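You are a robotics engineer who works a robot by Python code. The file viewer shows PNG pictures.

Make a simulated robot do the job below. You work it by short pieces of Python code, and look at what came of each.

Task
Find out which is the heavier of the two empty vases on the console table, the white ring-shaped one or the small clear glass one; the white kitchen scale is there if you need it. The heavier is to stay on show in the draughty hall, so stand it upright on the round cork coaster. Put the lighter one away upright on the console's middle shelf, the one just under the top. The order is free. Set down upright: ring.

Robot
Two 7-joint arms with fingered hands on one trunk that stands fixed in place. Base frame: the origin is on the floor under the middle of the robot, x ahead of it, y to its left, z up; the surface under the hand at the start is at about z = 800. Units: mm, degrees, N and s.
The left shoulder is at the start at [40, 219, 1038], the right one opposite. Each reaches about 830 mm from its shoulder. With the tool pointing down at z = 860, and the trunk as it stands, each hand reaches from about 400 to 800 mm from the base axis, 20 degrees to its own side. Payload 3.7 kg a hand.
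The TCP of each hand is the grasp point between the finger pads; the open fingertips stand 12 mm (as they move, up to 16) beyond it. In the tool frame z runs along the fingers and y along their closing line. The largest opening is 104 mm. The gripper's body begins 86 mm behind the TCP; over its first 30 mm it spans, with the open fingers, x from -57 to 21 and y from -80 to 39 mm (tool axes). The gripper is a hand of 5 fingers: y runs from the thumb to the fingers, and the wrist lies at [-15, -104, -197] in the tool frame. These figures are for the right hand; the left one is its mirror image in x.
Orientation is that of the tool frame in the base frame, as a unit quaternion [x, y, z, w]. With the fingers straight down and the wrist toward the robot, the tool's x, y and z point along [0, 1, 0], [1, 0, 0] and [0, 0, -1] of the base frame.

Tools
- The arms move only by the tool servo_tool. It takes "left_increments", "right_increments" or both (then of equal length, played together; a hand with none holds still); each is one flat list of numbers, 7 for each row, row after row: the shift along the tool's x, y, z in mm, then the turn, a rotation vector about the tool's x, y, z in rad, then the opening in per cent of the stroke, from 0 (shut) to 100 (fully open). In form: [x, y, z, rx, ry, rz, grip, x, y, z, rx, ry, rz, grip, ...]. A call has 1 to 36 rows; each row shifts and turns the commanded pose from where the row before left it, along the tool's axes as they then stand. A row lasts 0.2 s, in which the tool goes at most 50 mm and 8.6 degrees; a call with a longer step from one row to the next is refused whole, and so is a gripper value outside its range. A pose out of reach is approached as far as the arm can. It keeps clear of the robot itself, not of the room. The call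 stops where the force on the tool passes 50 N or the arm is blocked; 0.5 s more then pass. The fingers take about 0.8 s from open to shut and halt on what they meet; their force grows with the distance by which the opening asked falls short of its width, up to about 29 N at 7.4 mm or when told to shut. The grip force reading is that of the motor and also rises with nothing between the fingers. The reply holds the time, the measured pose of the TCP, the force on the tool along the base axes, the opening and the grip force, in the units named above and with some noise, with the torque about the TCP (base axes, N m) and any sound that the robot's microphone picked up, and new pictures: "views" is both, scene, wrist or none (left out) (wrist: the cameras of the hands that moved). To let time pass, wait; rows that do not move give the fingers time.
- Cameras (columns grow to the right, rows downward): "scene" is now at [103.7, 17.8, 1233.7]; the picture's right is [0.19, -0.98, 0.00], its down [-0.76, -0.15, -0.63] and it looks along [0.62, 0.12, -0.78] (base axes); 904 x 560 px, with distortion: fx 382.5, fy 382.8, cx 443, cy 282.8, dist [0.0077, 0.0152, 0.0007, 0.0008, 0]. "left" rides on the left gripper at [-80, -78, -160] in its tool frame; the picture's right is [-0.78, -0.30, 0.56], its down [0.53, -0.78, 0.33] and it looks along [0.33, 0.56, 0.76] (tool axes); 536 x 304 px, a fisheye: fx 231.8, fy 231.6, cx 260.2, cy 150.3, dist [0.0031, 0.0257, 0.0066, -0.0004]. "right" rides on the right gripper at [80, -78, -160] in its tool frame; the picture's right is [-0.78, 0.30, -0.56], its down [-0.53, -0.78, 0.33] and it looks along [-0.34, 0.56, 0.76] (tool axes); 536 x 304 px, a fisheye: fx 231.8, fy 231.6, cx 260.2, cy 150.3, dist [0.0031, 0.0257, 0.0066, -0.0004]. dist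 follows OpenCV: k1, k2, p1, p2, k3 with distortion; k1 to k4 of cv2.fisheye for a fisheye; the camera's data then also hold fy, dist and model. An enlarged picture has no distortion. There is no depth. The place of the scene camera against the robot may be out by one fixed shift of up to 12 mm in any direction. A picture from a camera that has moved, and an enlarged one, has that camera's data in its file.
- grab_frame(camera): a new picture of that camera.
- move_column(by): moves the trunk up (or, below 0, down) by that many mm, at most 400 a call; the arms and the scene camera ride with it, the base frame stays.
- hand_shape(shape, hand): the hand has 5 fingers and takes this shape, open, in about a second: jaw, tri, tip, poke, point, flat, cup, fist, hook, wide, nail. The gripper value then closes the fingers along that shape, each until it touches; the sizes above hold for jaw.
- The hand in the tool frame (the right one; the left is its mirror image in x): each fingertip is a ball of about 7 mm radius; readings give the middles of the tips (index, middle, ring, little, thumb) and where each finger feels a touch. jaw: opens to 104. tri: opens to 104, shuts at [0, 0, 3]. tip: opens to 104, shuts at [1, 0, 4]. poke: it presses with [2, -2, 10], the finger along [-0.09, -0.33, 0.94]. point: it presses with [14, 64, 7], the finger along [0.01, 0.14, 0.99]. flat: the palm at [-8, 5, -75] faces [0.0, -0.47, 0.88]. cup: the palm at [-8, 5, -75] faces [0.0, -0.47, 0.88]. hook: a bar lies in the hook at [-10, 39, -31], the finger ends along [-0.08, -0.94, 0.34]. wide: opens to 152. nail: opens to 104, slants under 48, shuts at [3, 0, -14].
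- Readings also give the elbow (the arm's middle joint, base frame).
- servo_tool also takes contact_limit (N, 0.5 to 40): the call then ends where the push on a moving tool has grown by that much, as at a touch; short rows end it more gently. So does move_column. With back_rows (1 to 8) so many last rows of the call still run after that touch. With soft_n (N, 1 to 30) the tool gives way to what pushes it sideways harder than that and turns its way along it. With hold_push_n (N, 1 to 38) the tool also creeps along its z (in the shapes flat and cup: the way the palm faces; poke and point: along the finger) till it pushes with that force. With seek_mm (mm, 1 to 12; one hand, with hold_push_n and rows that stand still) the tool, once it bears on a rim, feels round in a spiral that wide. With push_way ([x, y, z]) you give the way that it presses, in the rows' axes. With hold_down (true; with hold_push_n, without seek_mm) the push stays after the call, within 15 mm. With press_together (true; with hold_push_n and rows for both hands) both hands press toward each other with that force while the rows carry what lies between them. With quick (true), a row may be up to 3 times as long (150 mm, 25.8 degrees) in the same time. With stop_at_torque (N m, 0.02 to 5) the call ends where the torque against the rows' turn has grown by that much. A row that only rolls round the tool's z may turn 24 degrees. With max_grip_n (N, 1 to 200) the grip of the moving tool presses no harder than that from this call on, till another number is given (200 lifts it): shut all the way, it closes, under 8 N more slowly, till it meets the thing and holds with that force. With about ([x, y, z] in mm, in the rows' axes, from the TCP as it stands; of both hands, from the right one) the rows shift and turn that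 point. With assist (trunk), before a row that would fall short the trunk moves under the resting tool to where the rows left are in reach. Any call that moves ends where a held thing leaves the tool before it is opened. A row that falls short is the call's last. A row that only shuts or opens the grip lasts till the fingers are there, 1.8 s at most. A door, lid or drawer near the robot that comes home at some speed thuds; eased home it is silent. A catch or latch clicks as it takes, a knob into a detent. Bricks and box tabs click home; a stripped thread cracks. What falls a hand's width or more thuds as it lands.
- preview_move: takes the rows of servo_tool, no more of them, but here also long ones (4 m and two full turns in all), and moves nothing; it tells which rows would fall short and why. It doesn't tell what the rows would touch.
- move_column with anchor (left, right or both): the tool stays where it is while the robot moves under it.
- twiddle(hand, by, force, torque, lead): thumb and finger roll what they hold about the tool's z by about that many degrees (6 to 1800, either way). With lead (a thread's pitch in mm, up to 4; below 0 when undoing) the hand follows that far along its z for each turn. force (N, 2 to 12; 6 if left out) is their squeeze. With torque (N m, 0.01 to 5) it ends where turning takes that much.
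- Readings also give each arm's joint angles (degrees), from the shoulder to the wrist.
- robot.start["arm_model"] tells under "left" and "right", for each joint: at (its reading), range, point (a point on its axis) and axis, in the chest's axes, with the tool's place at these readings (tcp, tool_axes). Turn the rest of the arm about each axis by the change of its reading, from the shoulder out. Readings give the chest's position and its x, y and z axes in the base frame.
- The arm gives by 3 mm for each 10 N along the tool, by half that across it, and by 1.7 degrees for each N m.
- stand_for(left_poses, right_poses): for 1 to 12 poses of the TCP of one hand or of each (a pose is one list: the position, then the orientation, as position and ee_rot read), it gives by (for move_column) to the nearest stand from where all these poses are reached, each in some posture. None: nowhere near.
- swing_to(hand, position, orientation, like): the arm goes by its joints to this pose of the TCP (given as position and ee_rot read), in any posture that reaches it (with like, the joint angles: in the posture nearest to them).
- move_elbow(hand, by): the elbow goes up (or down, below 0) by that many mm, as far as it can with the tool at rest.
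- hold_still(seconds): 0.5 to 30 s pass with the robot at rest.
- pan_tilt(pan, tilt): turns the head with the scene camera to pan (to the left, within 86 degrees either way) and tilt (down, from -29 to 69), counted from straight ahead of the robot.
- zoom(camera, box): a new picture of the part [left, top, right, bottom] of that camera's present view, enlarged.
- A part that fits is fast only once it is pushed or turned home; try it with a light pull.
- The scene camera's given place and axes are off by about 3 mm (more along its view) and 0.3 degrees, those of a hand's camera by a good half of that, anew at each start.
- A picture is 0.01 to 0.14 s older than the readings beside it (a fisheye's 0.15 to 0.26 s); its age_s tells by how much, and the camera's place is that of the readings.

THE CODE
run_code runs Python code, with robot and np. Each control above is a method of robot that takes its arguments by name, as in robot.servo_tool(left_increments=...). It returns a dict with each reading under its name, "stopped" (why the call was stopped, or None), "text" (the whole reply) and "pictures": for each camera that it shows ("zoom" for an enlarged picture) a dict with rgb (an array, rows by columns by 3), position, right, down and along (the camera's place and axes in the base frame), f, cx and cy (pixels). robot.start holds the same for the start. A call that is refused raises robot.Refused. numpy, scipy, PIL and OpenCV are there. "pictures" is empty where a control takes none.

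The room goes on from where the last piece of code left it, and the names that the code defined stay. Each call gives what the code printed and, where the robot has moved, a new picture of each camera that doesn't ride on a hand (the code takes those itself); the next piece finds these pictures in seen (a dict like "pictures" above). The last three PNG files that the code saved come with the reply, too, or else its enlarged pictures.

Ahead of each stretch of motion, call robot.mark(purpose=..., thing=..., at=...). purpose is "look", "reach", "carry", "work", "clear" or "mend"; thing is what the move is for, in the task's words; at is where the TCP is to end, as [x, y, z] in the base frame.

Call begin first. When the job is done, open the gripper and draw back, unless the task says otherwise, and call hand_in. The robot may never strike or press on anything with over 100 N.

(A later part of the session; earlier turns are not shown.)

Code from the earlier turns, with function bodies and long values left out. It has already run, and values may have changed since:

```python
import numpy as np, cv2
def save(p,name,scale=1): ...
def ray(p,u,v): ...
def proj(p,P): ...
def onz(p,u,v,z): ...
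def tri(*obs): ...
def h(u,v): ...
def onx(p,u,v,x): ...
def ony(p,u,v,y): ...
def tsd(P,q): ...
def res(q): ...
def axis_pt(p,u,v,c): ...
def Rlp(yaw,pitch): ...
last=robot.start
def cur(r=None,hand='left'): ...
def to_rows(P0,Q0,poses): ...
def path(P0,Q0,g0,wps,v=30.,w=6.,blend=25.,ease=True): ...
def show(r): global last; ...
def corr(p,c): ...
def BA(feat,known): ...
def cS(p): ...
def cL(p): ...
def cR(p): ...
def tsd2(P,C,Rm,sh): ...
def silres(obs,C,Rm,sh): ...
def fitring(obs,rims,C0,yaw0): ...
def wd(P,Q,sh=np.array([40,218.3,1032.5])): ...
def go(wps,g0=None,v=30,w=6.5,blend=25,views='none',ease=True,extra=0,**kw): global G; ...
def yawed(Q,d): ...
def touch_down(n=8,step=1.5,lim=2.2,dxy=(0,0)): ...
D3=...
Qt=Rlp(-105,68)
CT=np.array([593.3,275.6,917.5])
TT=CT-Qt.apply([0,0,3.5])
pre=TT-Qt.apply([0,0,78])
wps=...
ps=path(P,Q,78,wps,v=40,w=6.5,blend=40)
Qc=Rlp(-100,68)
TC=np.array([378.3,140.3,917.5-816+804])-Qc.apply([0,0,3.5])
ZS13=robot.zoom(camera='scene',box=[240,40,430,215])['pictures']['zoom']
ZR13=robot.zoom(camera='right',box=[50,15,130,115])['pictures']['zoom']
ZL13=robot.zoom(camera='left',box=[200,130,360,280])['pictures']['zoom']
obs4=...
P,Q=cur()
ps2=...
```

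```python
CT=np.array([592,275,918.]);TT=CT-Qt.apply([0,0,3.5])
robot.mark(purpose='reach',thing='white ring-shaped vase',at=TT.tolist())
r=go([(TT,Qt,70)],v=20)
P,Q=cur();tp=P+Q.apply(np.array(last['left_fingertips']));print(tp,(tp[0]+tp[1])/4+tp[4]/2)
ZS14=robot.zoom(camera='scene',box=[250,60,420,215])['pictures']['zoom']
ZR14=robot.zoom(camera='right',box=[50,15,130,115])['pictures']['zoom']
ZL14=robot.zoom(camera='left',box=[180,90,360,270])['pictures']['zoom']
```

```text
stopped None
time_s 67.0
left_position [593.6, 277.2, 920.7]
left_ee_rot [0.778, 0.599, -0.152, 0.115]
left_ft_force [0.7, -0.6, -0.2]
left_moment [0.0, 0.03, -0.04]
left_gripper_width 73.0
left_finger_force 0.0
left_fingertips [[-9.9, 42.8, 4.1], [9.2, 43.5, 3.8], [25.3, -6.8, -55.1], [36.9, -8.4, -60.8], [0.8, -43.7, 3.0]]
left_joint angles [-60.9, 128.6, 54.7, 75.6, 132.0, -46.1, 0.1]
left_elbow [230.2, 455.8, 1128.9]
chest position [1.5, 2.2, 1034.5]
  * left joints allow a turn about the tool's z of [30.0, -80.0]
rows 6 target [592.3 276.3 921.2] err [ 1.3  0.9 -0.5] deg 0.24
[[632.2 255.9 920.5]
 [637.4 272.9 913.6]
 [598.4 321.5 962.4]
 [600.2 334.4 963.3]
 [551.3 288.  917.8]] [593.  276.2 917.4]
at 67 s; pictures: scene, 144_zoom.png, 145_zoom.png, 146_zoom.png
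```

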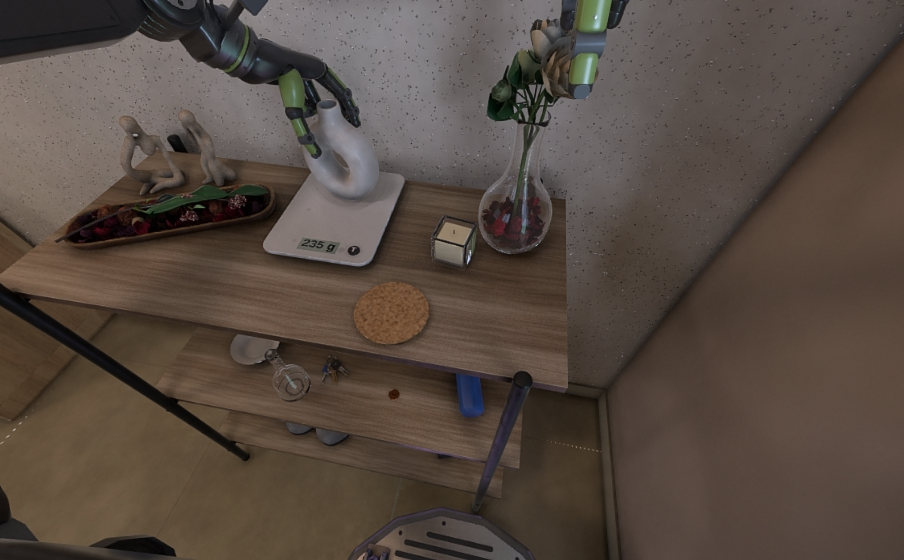

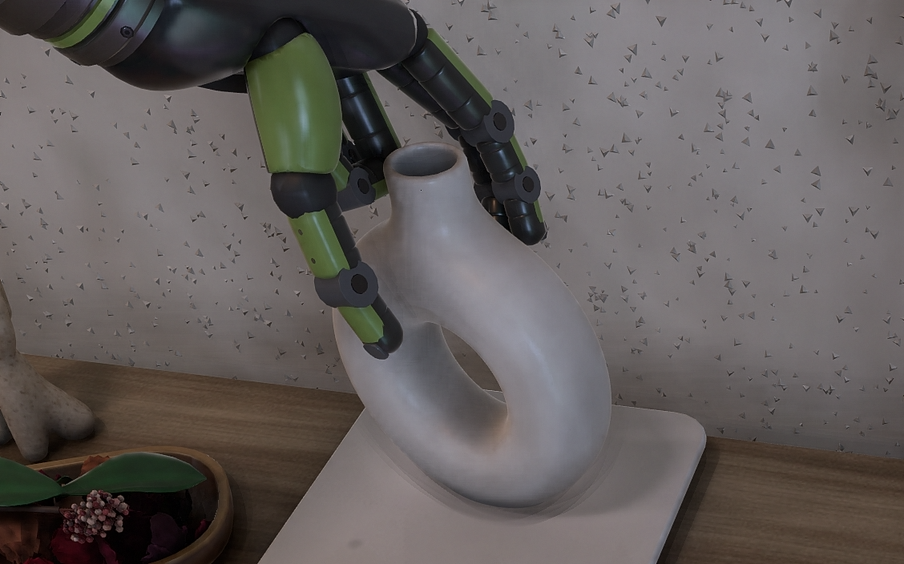

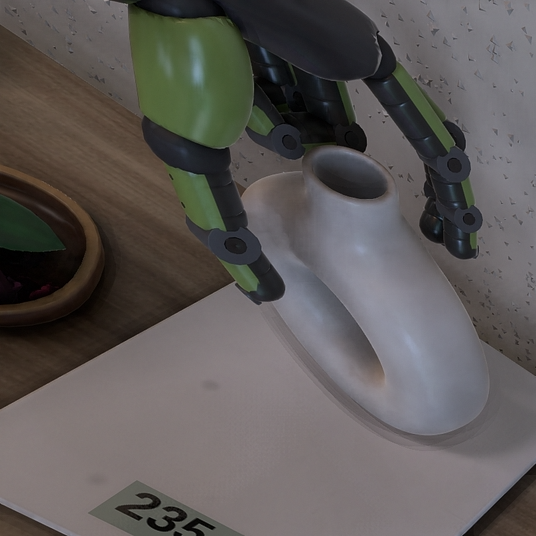

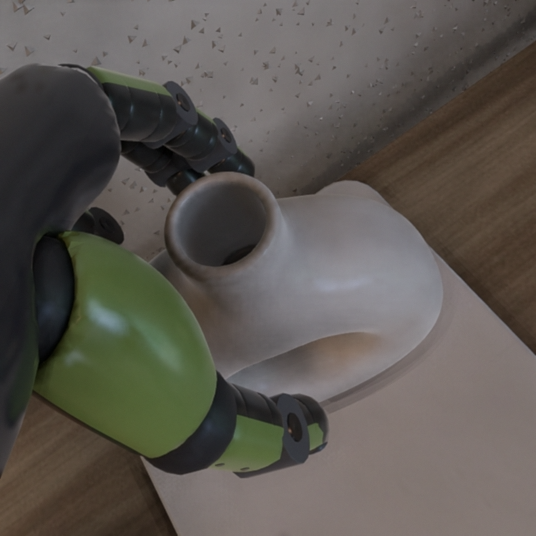

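```python
r=robot.servo_tool(left_increments=[0,0,0,0,0,0,54]+[0,0,0,0,0,0,0]*4,max_grip_n=18);G=0;show(r)
P,Q=cur();tp=P+Q.apply(np.array(last['left_fingertips']))
for i in (0,1,4):
    t=r['left_touch'][i]
    if t is not None: print(i,tp[i],P+Q.apply(t)-tp[i])
ZS15=robot.zoom(camera='scene',box=[250,60,420,270])['pictures']['zoom']
ZR15=robot.zoom(camera='right',box=[50,15,130,115])['pictures']['zoom']
ZL15=robot.zoom(camera='left',box=[180,90,360,270])['pictures']['zoom']
```

```text
stopped None
time_s 69.7
left_position [593.3, 276.8, 920.3]
left_ee_rot [0.778, 0.599, -0.153, 0.114]
left_ft_force [0.4, 0.5, -0.4]
left_moment [0.01, 0.02, 0.01]
left_gripper_width 37.9
left_finger_force 17.6
left_fingertips [[-9.7, 25.5, 4.2], [8.0, 25.5, 2.8], [25.3, -6.2, -64.5], [36.7, -7.6, -68.9], [0.0, -26.9, 2.8]]
left_joint angles [-60.9, 128.6, 54.7, 75.8, 131.9, -46.0, 0.2]
left_elbow [230.2, 455.8, 1128.9]
chest position [1.6, 2.2, 1034.5]
  * left_mean force [0.03, -0.1, -0.12]
  * left_touch [[-8.5, 21.1, 4.6], [8.0, 21.5, 2.5], None, None, [0.1, -21.7, 3.0]]
  * right_mean force [-0.01, -0.12, -0.01]
  * left joints allow a turn about the tool's z of [30.0, -80.0]
0 [615.2 260.  919.9] [-4.   2.1 -0.8]
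1 [619.5 276.4 914.6] [-3.8  1.1  0.3]
4 [567.  282.7 917.9] [ 5.  -1.3 -0.3]
at 70 s; pictures: scene, 149_zoom.png, 150_zoom.png, 151_zoom.png
```

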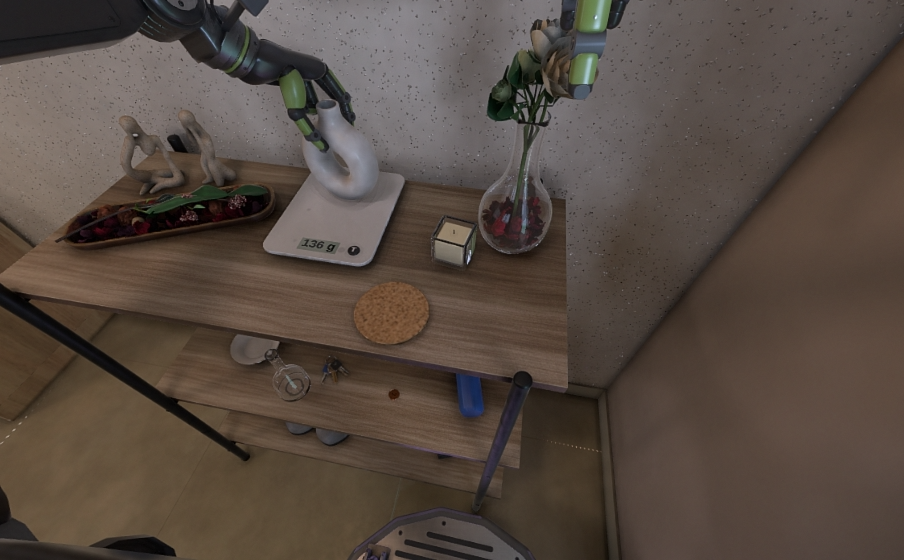

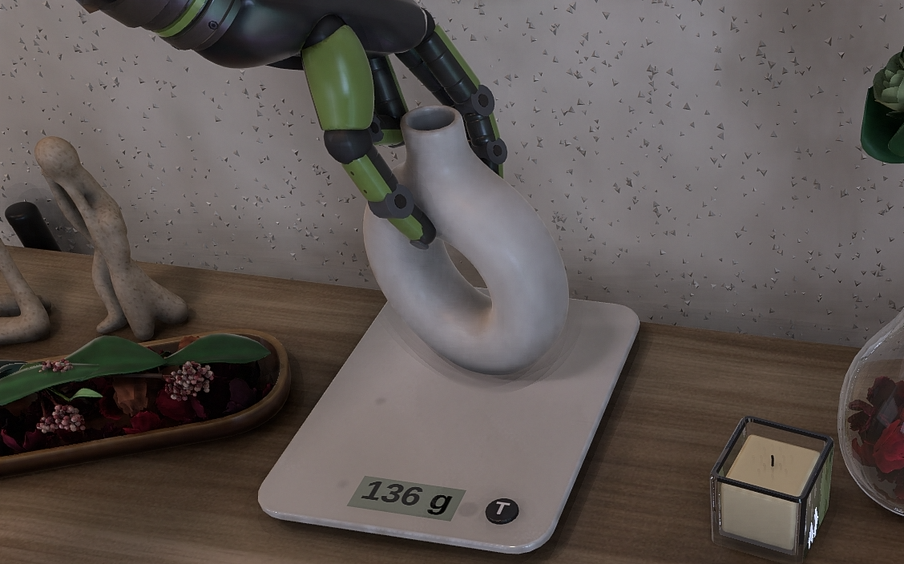

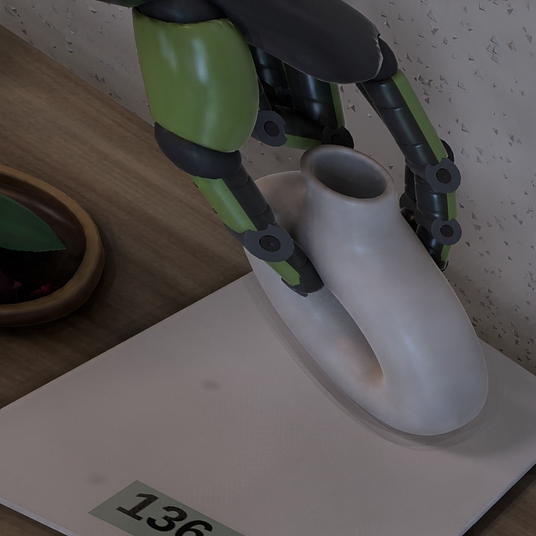

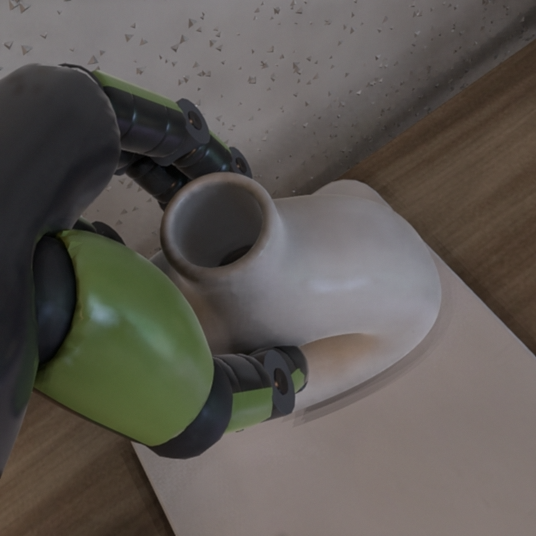

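```python
P,Q=cur();Qc=yawed(Q,5)
TC=np.array([379.2,142,P[2]-816+804])
robot.mark(purpose='carry',thing='white ring-shaped vase',at=TC.tolist())
r=go([(P+[-3,0,30],Q,0),((470,215,948),yawed(Q,2),0),(TC+[6,4,32],Qc,0),(TC+[0,0,11],Qc,0)],v=24,w=5,blend=16)
ZS16=robot.zoom(camera='scene',box=[290,170,470,360])['pictures']['zoom']
ZR16=robot.zoom(camera='right',box=[20,140,140,250])['pictures']['zoom']
ZL16=robot.zoom(camera='left',box=[180,90,360,270])['pictures']['zoom']
```

```text
stopped None
time_s 72.9
left_position [377.0, 143.3, 920.2]
left_ee_rot [0.753, 0.629, -0.148, 0.123]
left_ft_force [1.5, -0.7, -1.5]
left_moment [0.01, 0.01, 0.02]
left_gripper_width 37.3
left_finger_force 17.8
left_fingertips [[-9.7, 25.5, 4.2], [8.0, 25.5, 2.8], [25.4, -4.3, -65.0], [37.3, -5.5, -69.1], [-1.5, -26.9, 3.0]]
left_joint angles [-27.5, 121.9, 34.2, 137.6, 83.1, -35.1, 76.0]
left_elbow [135.3, 481.2, 1185.4]
chest position [1.1, 1.3, 1034.0]
  * left_touch [[-8.8, 20.3, 4.3], [7.8, 21.4, 2.6], None, None, [-1.1, -22.3, 2.8]]
  * left joints allow a turn about the tool's z of [20.0, -120.0]
rows 14 target [379.2 142.  919.3] err [-2.2  1.3  0.9] deg 0.52
at 73 s; pictures: scene, 155_zoom.png, 156_zoom.png, 157_zoom.png
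```

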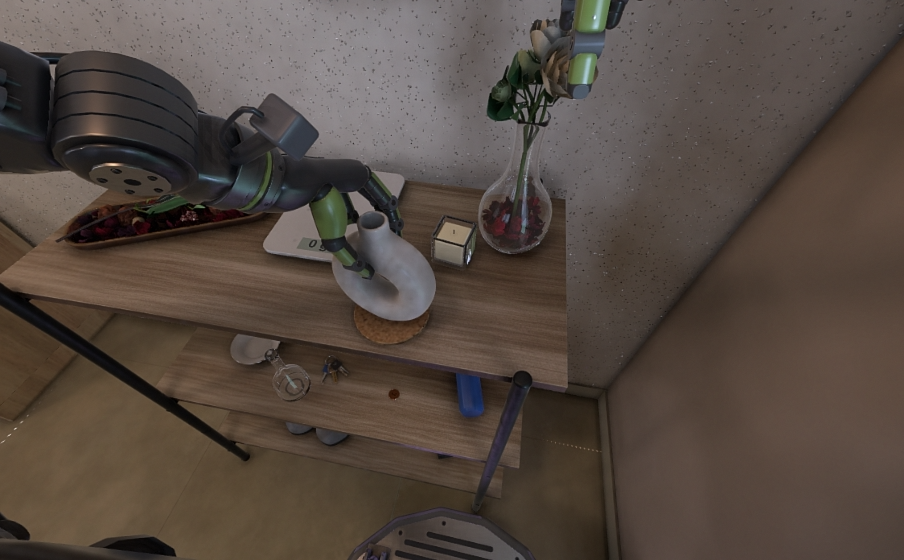

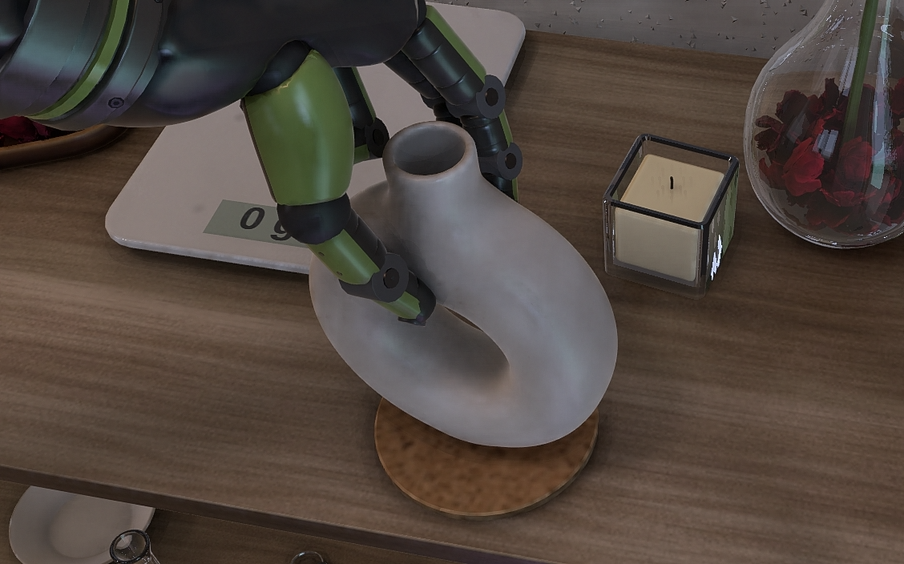

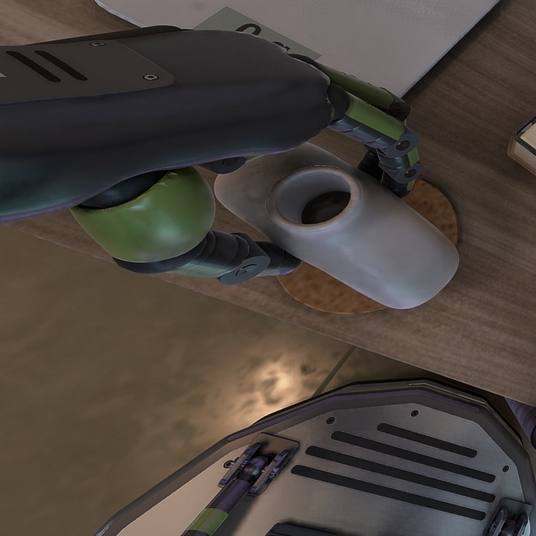

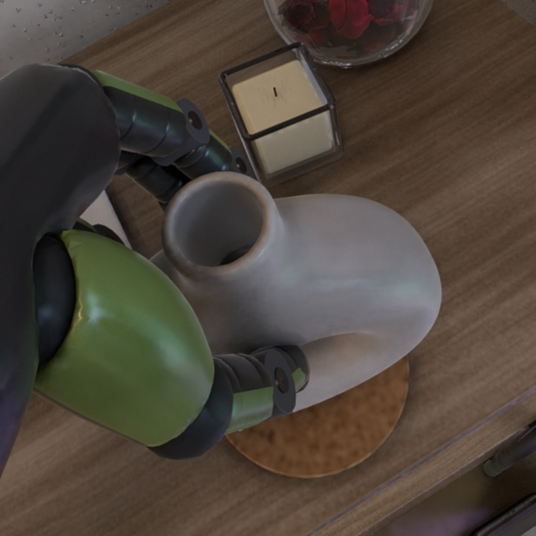

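```python
r=touch_down(n=11,step=1.6,lim=3.0,dxy=(2,-1.2))
ZS17=robot.zoom(camera='scene',box=[290,170,470,360])['pictures']['zoom']
ZR17=robot.zoom(camera='right',box=[20,140,140,250])['pictures']['zoom']
ZL17=robot.zoom(camera='left',box=[180,90,360,270])['pictures']['zoom']
```

```text
stopped stopped in row 9 (left hand): the force on the tool changed by as much as was asked; the commanded pose now lies on the row's line, as far along as the tool got
time_s 75.2
left_position [379.5, 141.6, 908.4]
left_ee_rot [0.754, 0.629, -0.148, 0.122]
left_ft_force [0.7, 0.0, -1.4]
left_moment [0.03, -0.01, -0.02]
left_gripper_width 37.3
left_finger_force 18.5
left_fingertips [[-9.7, 25.5, 4.2], [8.0, 25.5, 2.8], [25.4, -4.3, -65.0], [37.3, -5.5, -69.1], [-1.5, -26.9, 3.0]]
left_joint angles [-29.9, 122.7, 33.9, 137.7, 78.9, -33.9, 79.0]
left_elbow [143.4, 482.6, 1185.5]
chest position [1.0, 1.2, 1034.0]
  * left_touch [[-10.0, 21.1, 3.9], [8.0, 21.9, 2.6], None, None, [-0.8, -22.2, 3.3]]
  * left joints allow a turn about the tool's z of [10.0, -110.0]
  * stopped in row 9 (left hand) the force on the tool changed by as much as was asked; the commanded pose now lies on the row's line, as far along as the tool got
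at 75 s; pictures: scene, 160_zoom.png, 161_zoom.png, 162_zoom.png
```

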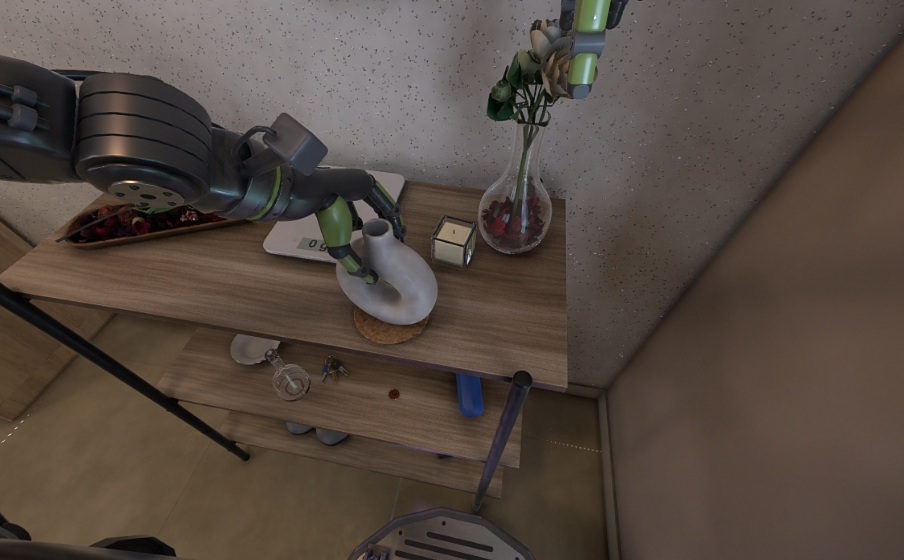

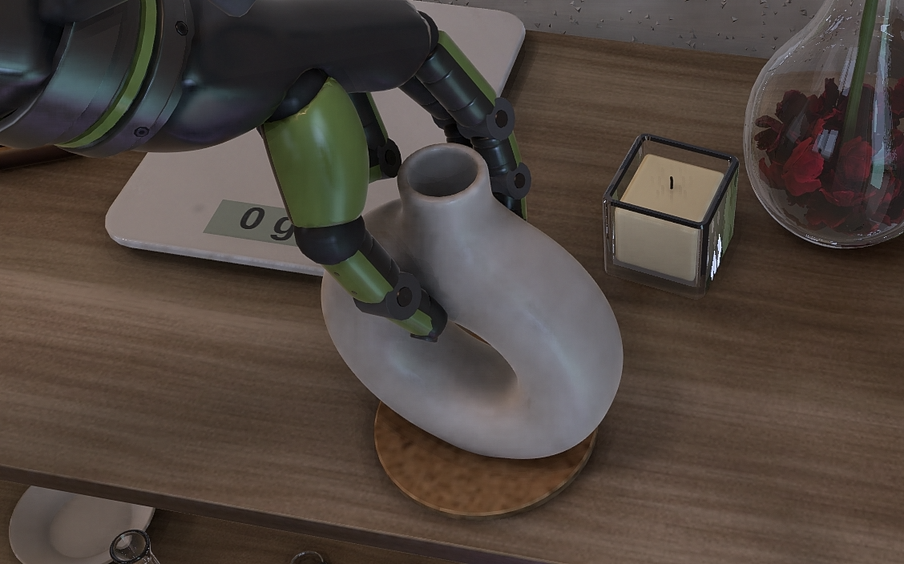

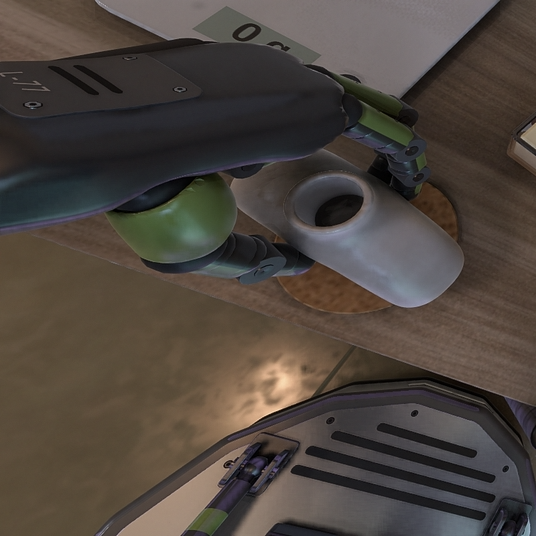

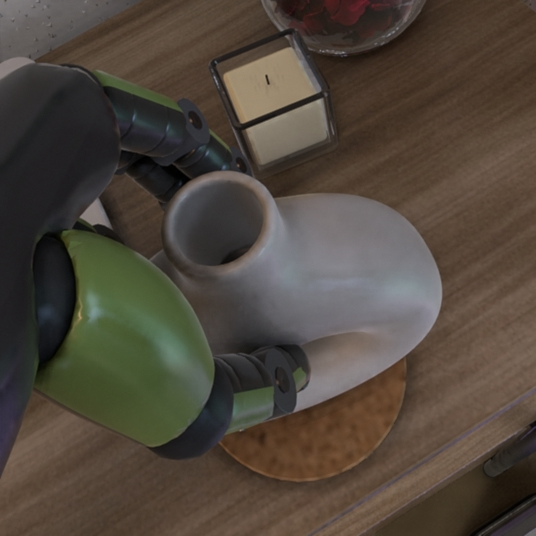

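```python
P,Q=cur()
P1=P+[0,0,-0.8]
out=np.array([425,245,1050.])
robot.mark(purpose='clear',thing='white ring-shaped vase',at=out.tolist())
ps=[(P1,Q,0),(P1,Q,45),(P1,Q,72)]+path(P1,Q,72,[(P1-Q.apply([0,0,85]),Q,78),(out,Q,100)],v=26,blend=16)
rows=to_rows(P,Q,ps)
t=robot.preview_move(left_increments=rows)['text'];print(t)
if t.startswith('every'):
    r=robot.servo_tool(left_increments=rows);G=100;show(r)
    ZS18=robot.zoom(camera='scene',box=[290,170,470,360])['pictures']['zoom']
    ZR18=robot.zoom(camera='right',box=[20,140,140,250])['pictures']['zoom']
    ZS19=robot.zoom(camera='scene',box=[215,325,495,435])['pictures']['zoom']
```

```text
every row is in reach
left fingertips at the last pose, as now bent (base frame): [[448.0, 230.0, 1050.0], [451.0, 246.0, 1045.0], [428.0, 292.0, 1101.0], [430.0, 305.0, 1102.0], [398.0, 247.0, 1048.0]]
stopped None
time_s 78.8
left_position [423.9, 245.2, 1049.9]
left_ee_rot [0.753, 0.629, -0.148, 0.123]
left_ft_force [0.4, 0.0, -0.1]
left_moment [-0.01, -0.01, 0.02]
left_gripper_width 102.2
left_finger_force 0.1
left_fingertips [[-9.6, 59.2, 3.1], [8.9, 58.4, 4.5], [25.2, -7.0, -56.5], [37.6, -8.4, -61.9], [-1.0, -59.3, 2.4]]
left_joint angles [-16.8, 114.1, 40.4, 111.3, 120.6, -58.2, 33.1]
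left_elbow [98.6, 503.1, 1165.1]
chest position [0.9, 1.5, 1034.0]
  * left joints allow a turn about the tool's z of [130.0, -120.0]
at 79 s; pictures: scene, 166_zoom.png, 167_zoom.png, 168_zoom.png
```

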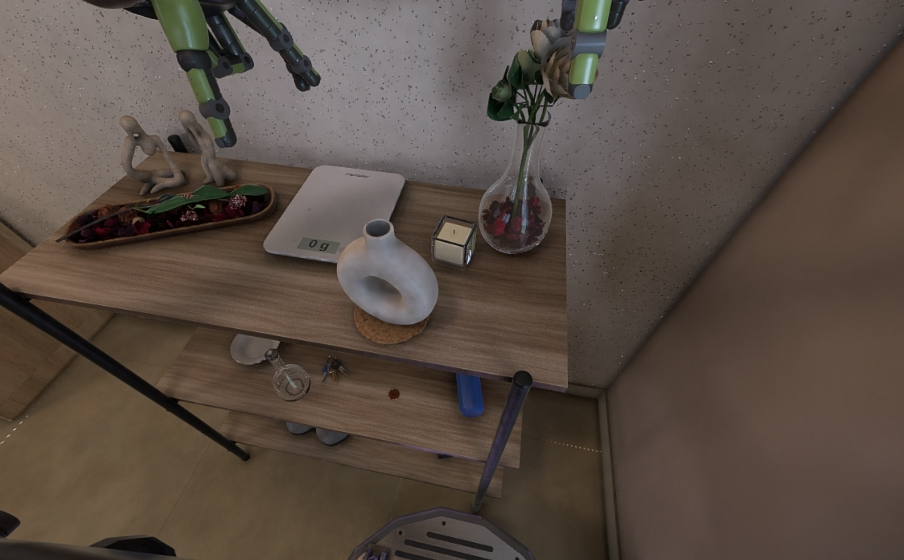

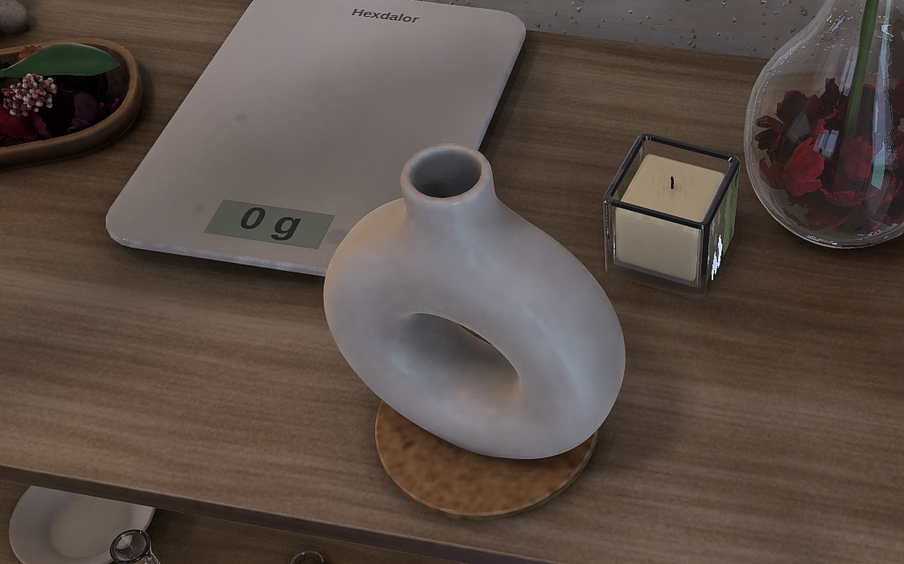

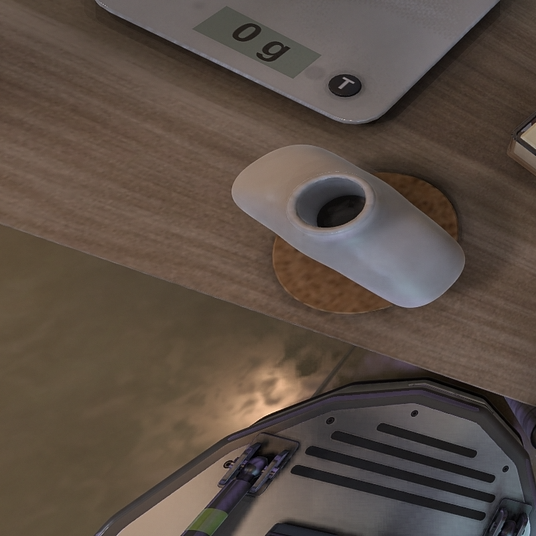

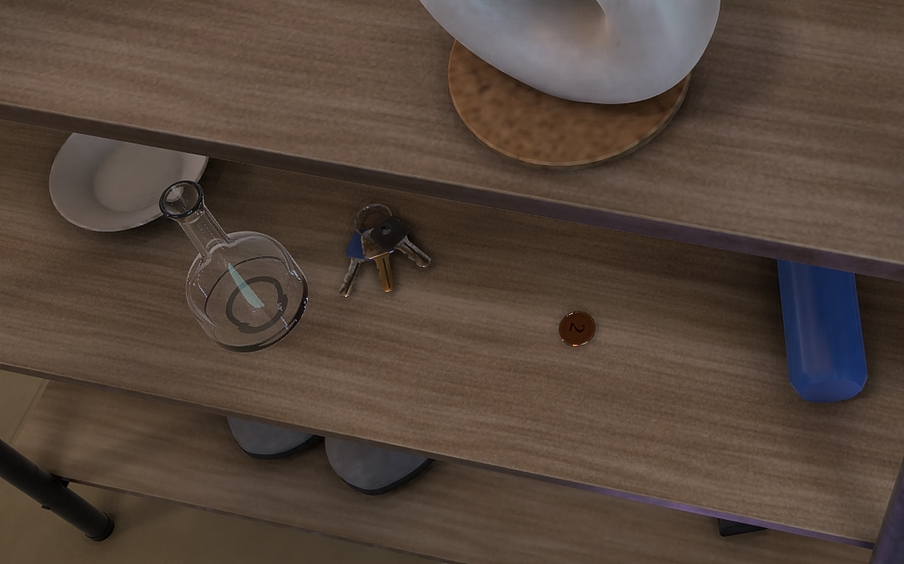

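```python
obs5=[(cS(ZS18),[(324,295),(330,258),(350,226),(380,207),(530,224),(580,263),(613,310),(625,358),(615,405),(585,441),(530,459),(470,449),(410,420),(360,380),(333,338)]),
(cR(ZR18),[(232,190),(250,165),(295,145),(335,153),(400,195),(445,232),(465,260),(450,287),(412,307),(375,295),(320,263),(270,230),(243,210)])]
fitring(obs5,[(cR(ZR18),(331,205)),(cS(ZS18),(446,174))],[378,140,865],-10)
print('coaster centre',onz(cR(ZR18),366,243,804))
print('glass rim / base',onz(cS(ZS19),181,199,578),onz(cS(ZS19),256,304,432))
```

```text
centre [378.2 138.7 866. ] euler [  0.6  -1.  -10.7] up [-0.019, -0.008, 1.0] tilt 1.2 rim [376.5 138.  956.2] base [379.4 139.1 805.9] rms 0.63
coaster centre [375.2 141.6 804. ]
glass rim / base [385.9 400.9 578. ] [384.9 400.5 432. ]
at 79 s; pictures: none, as the robot has not moved
```

Request:
hand_in()

```text
Handed in.
```

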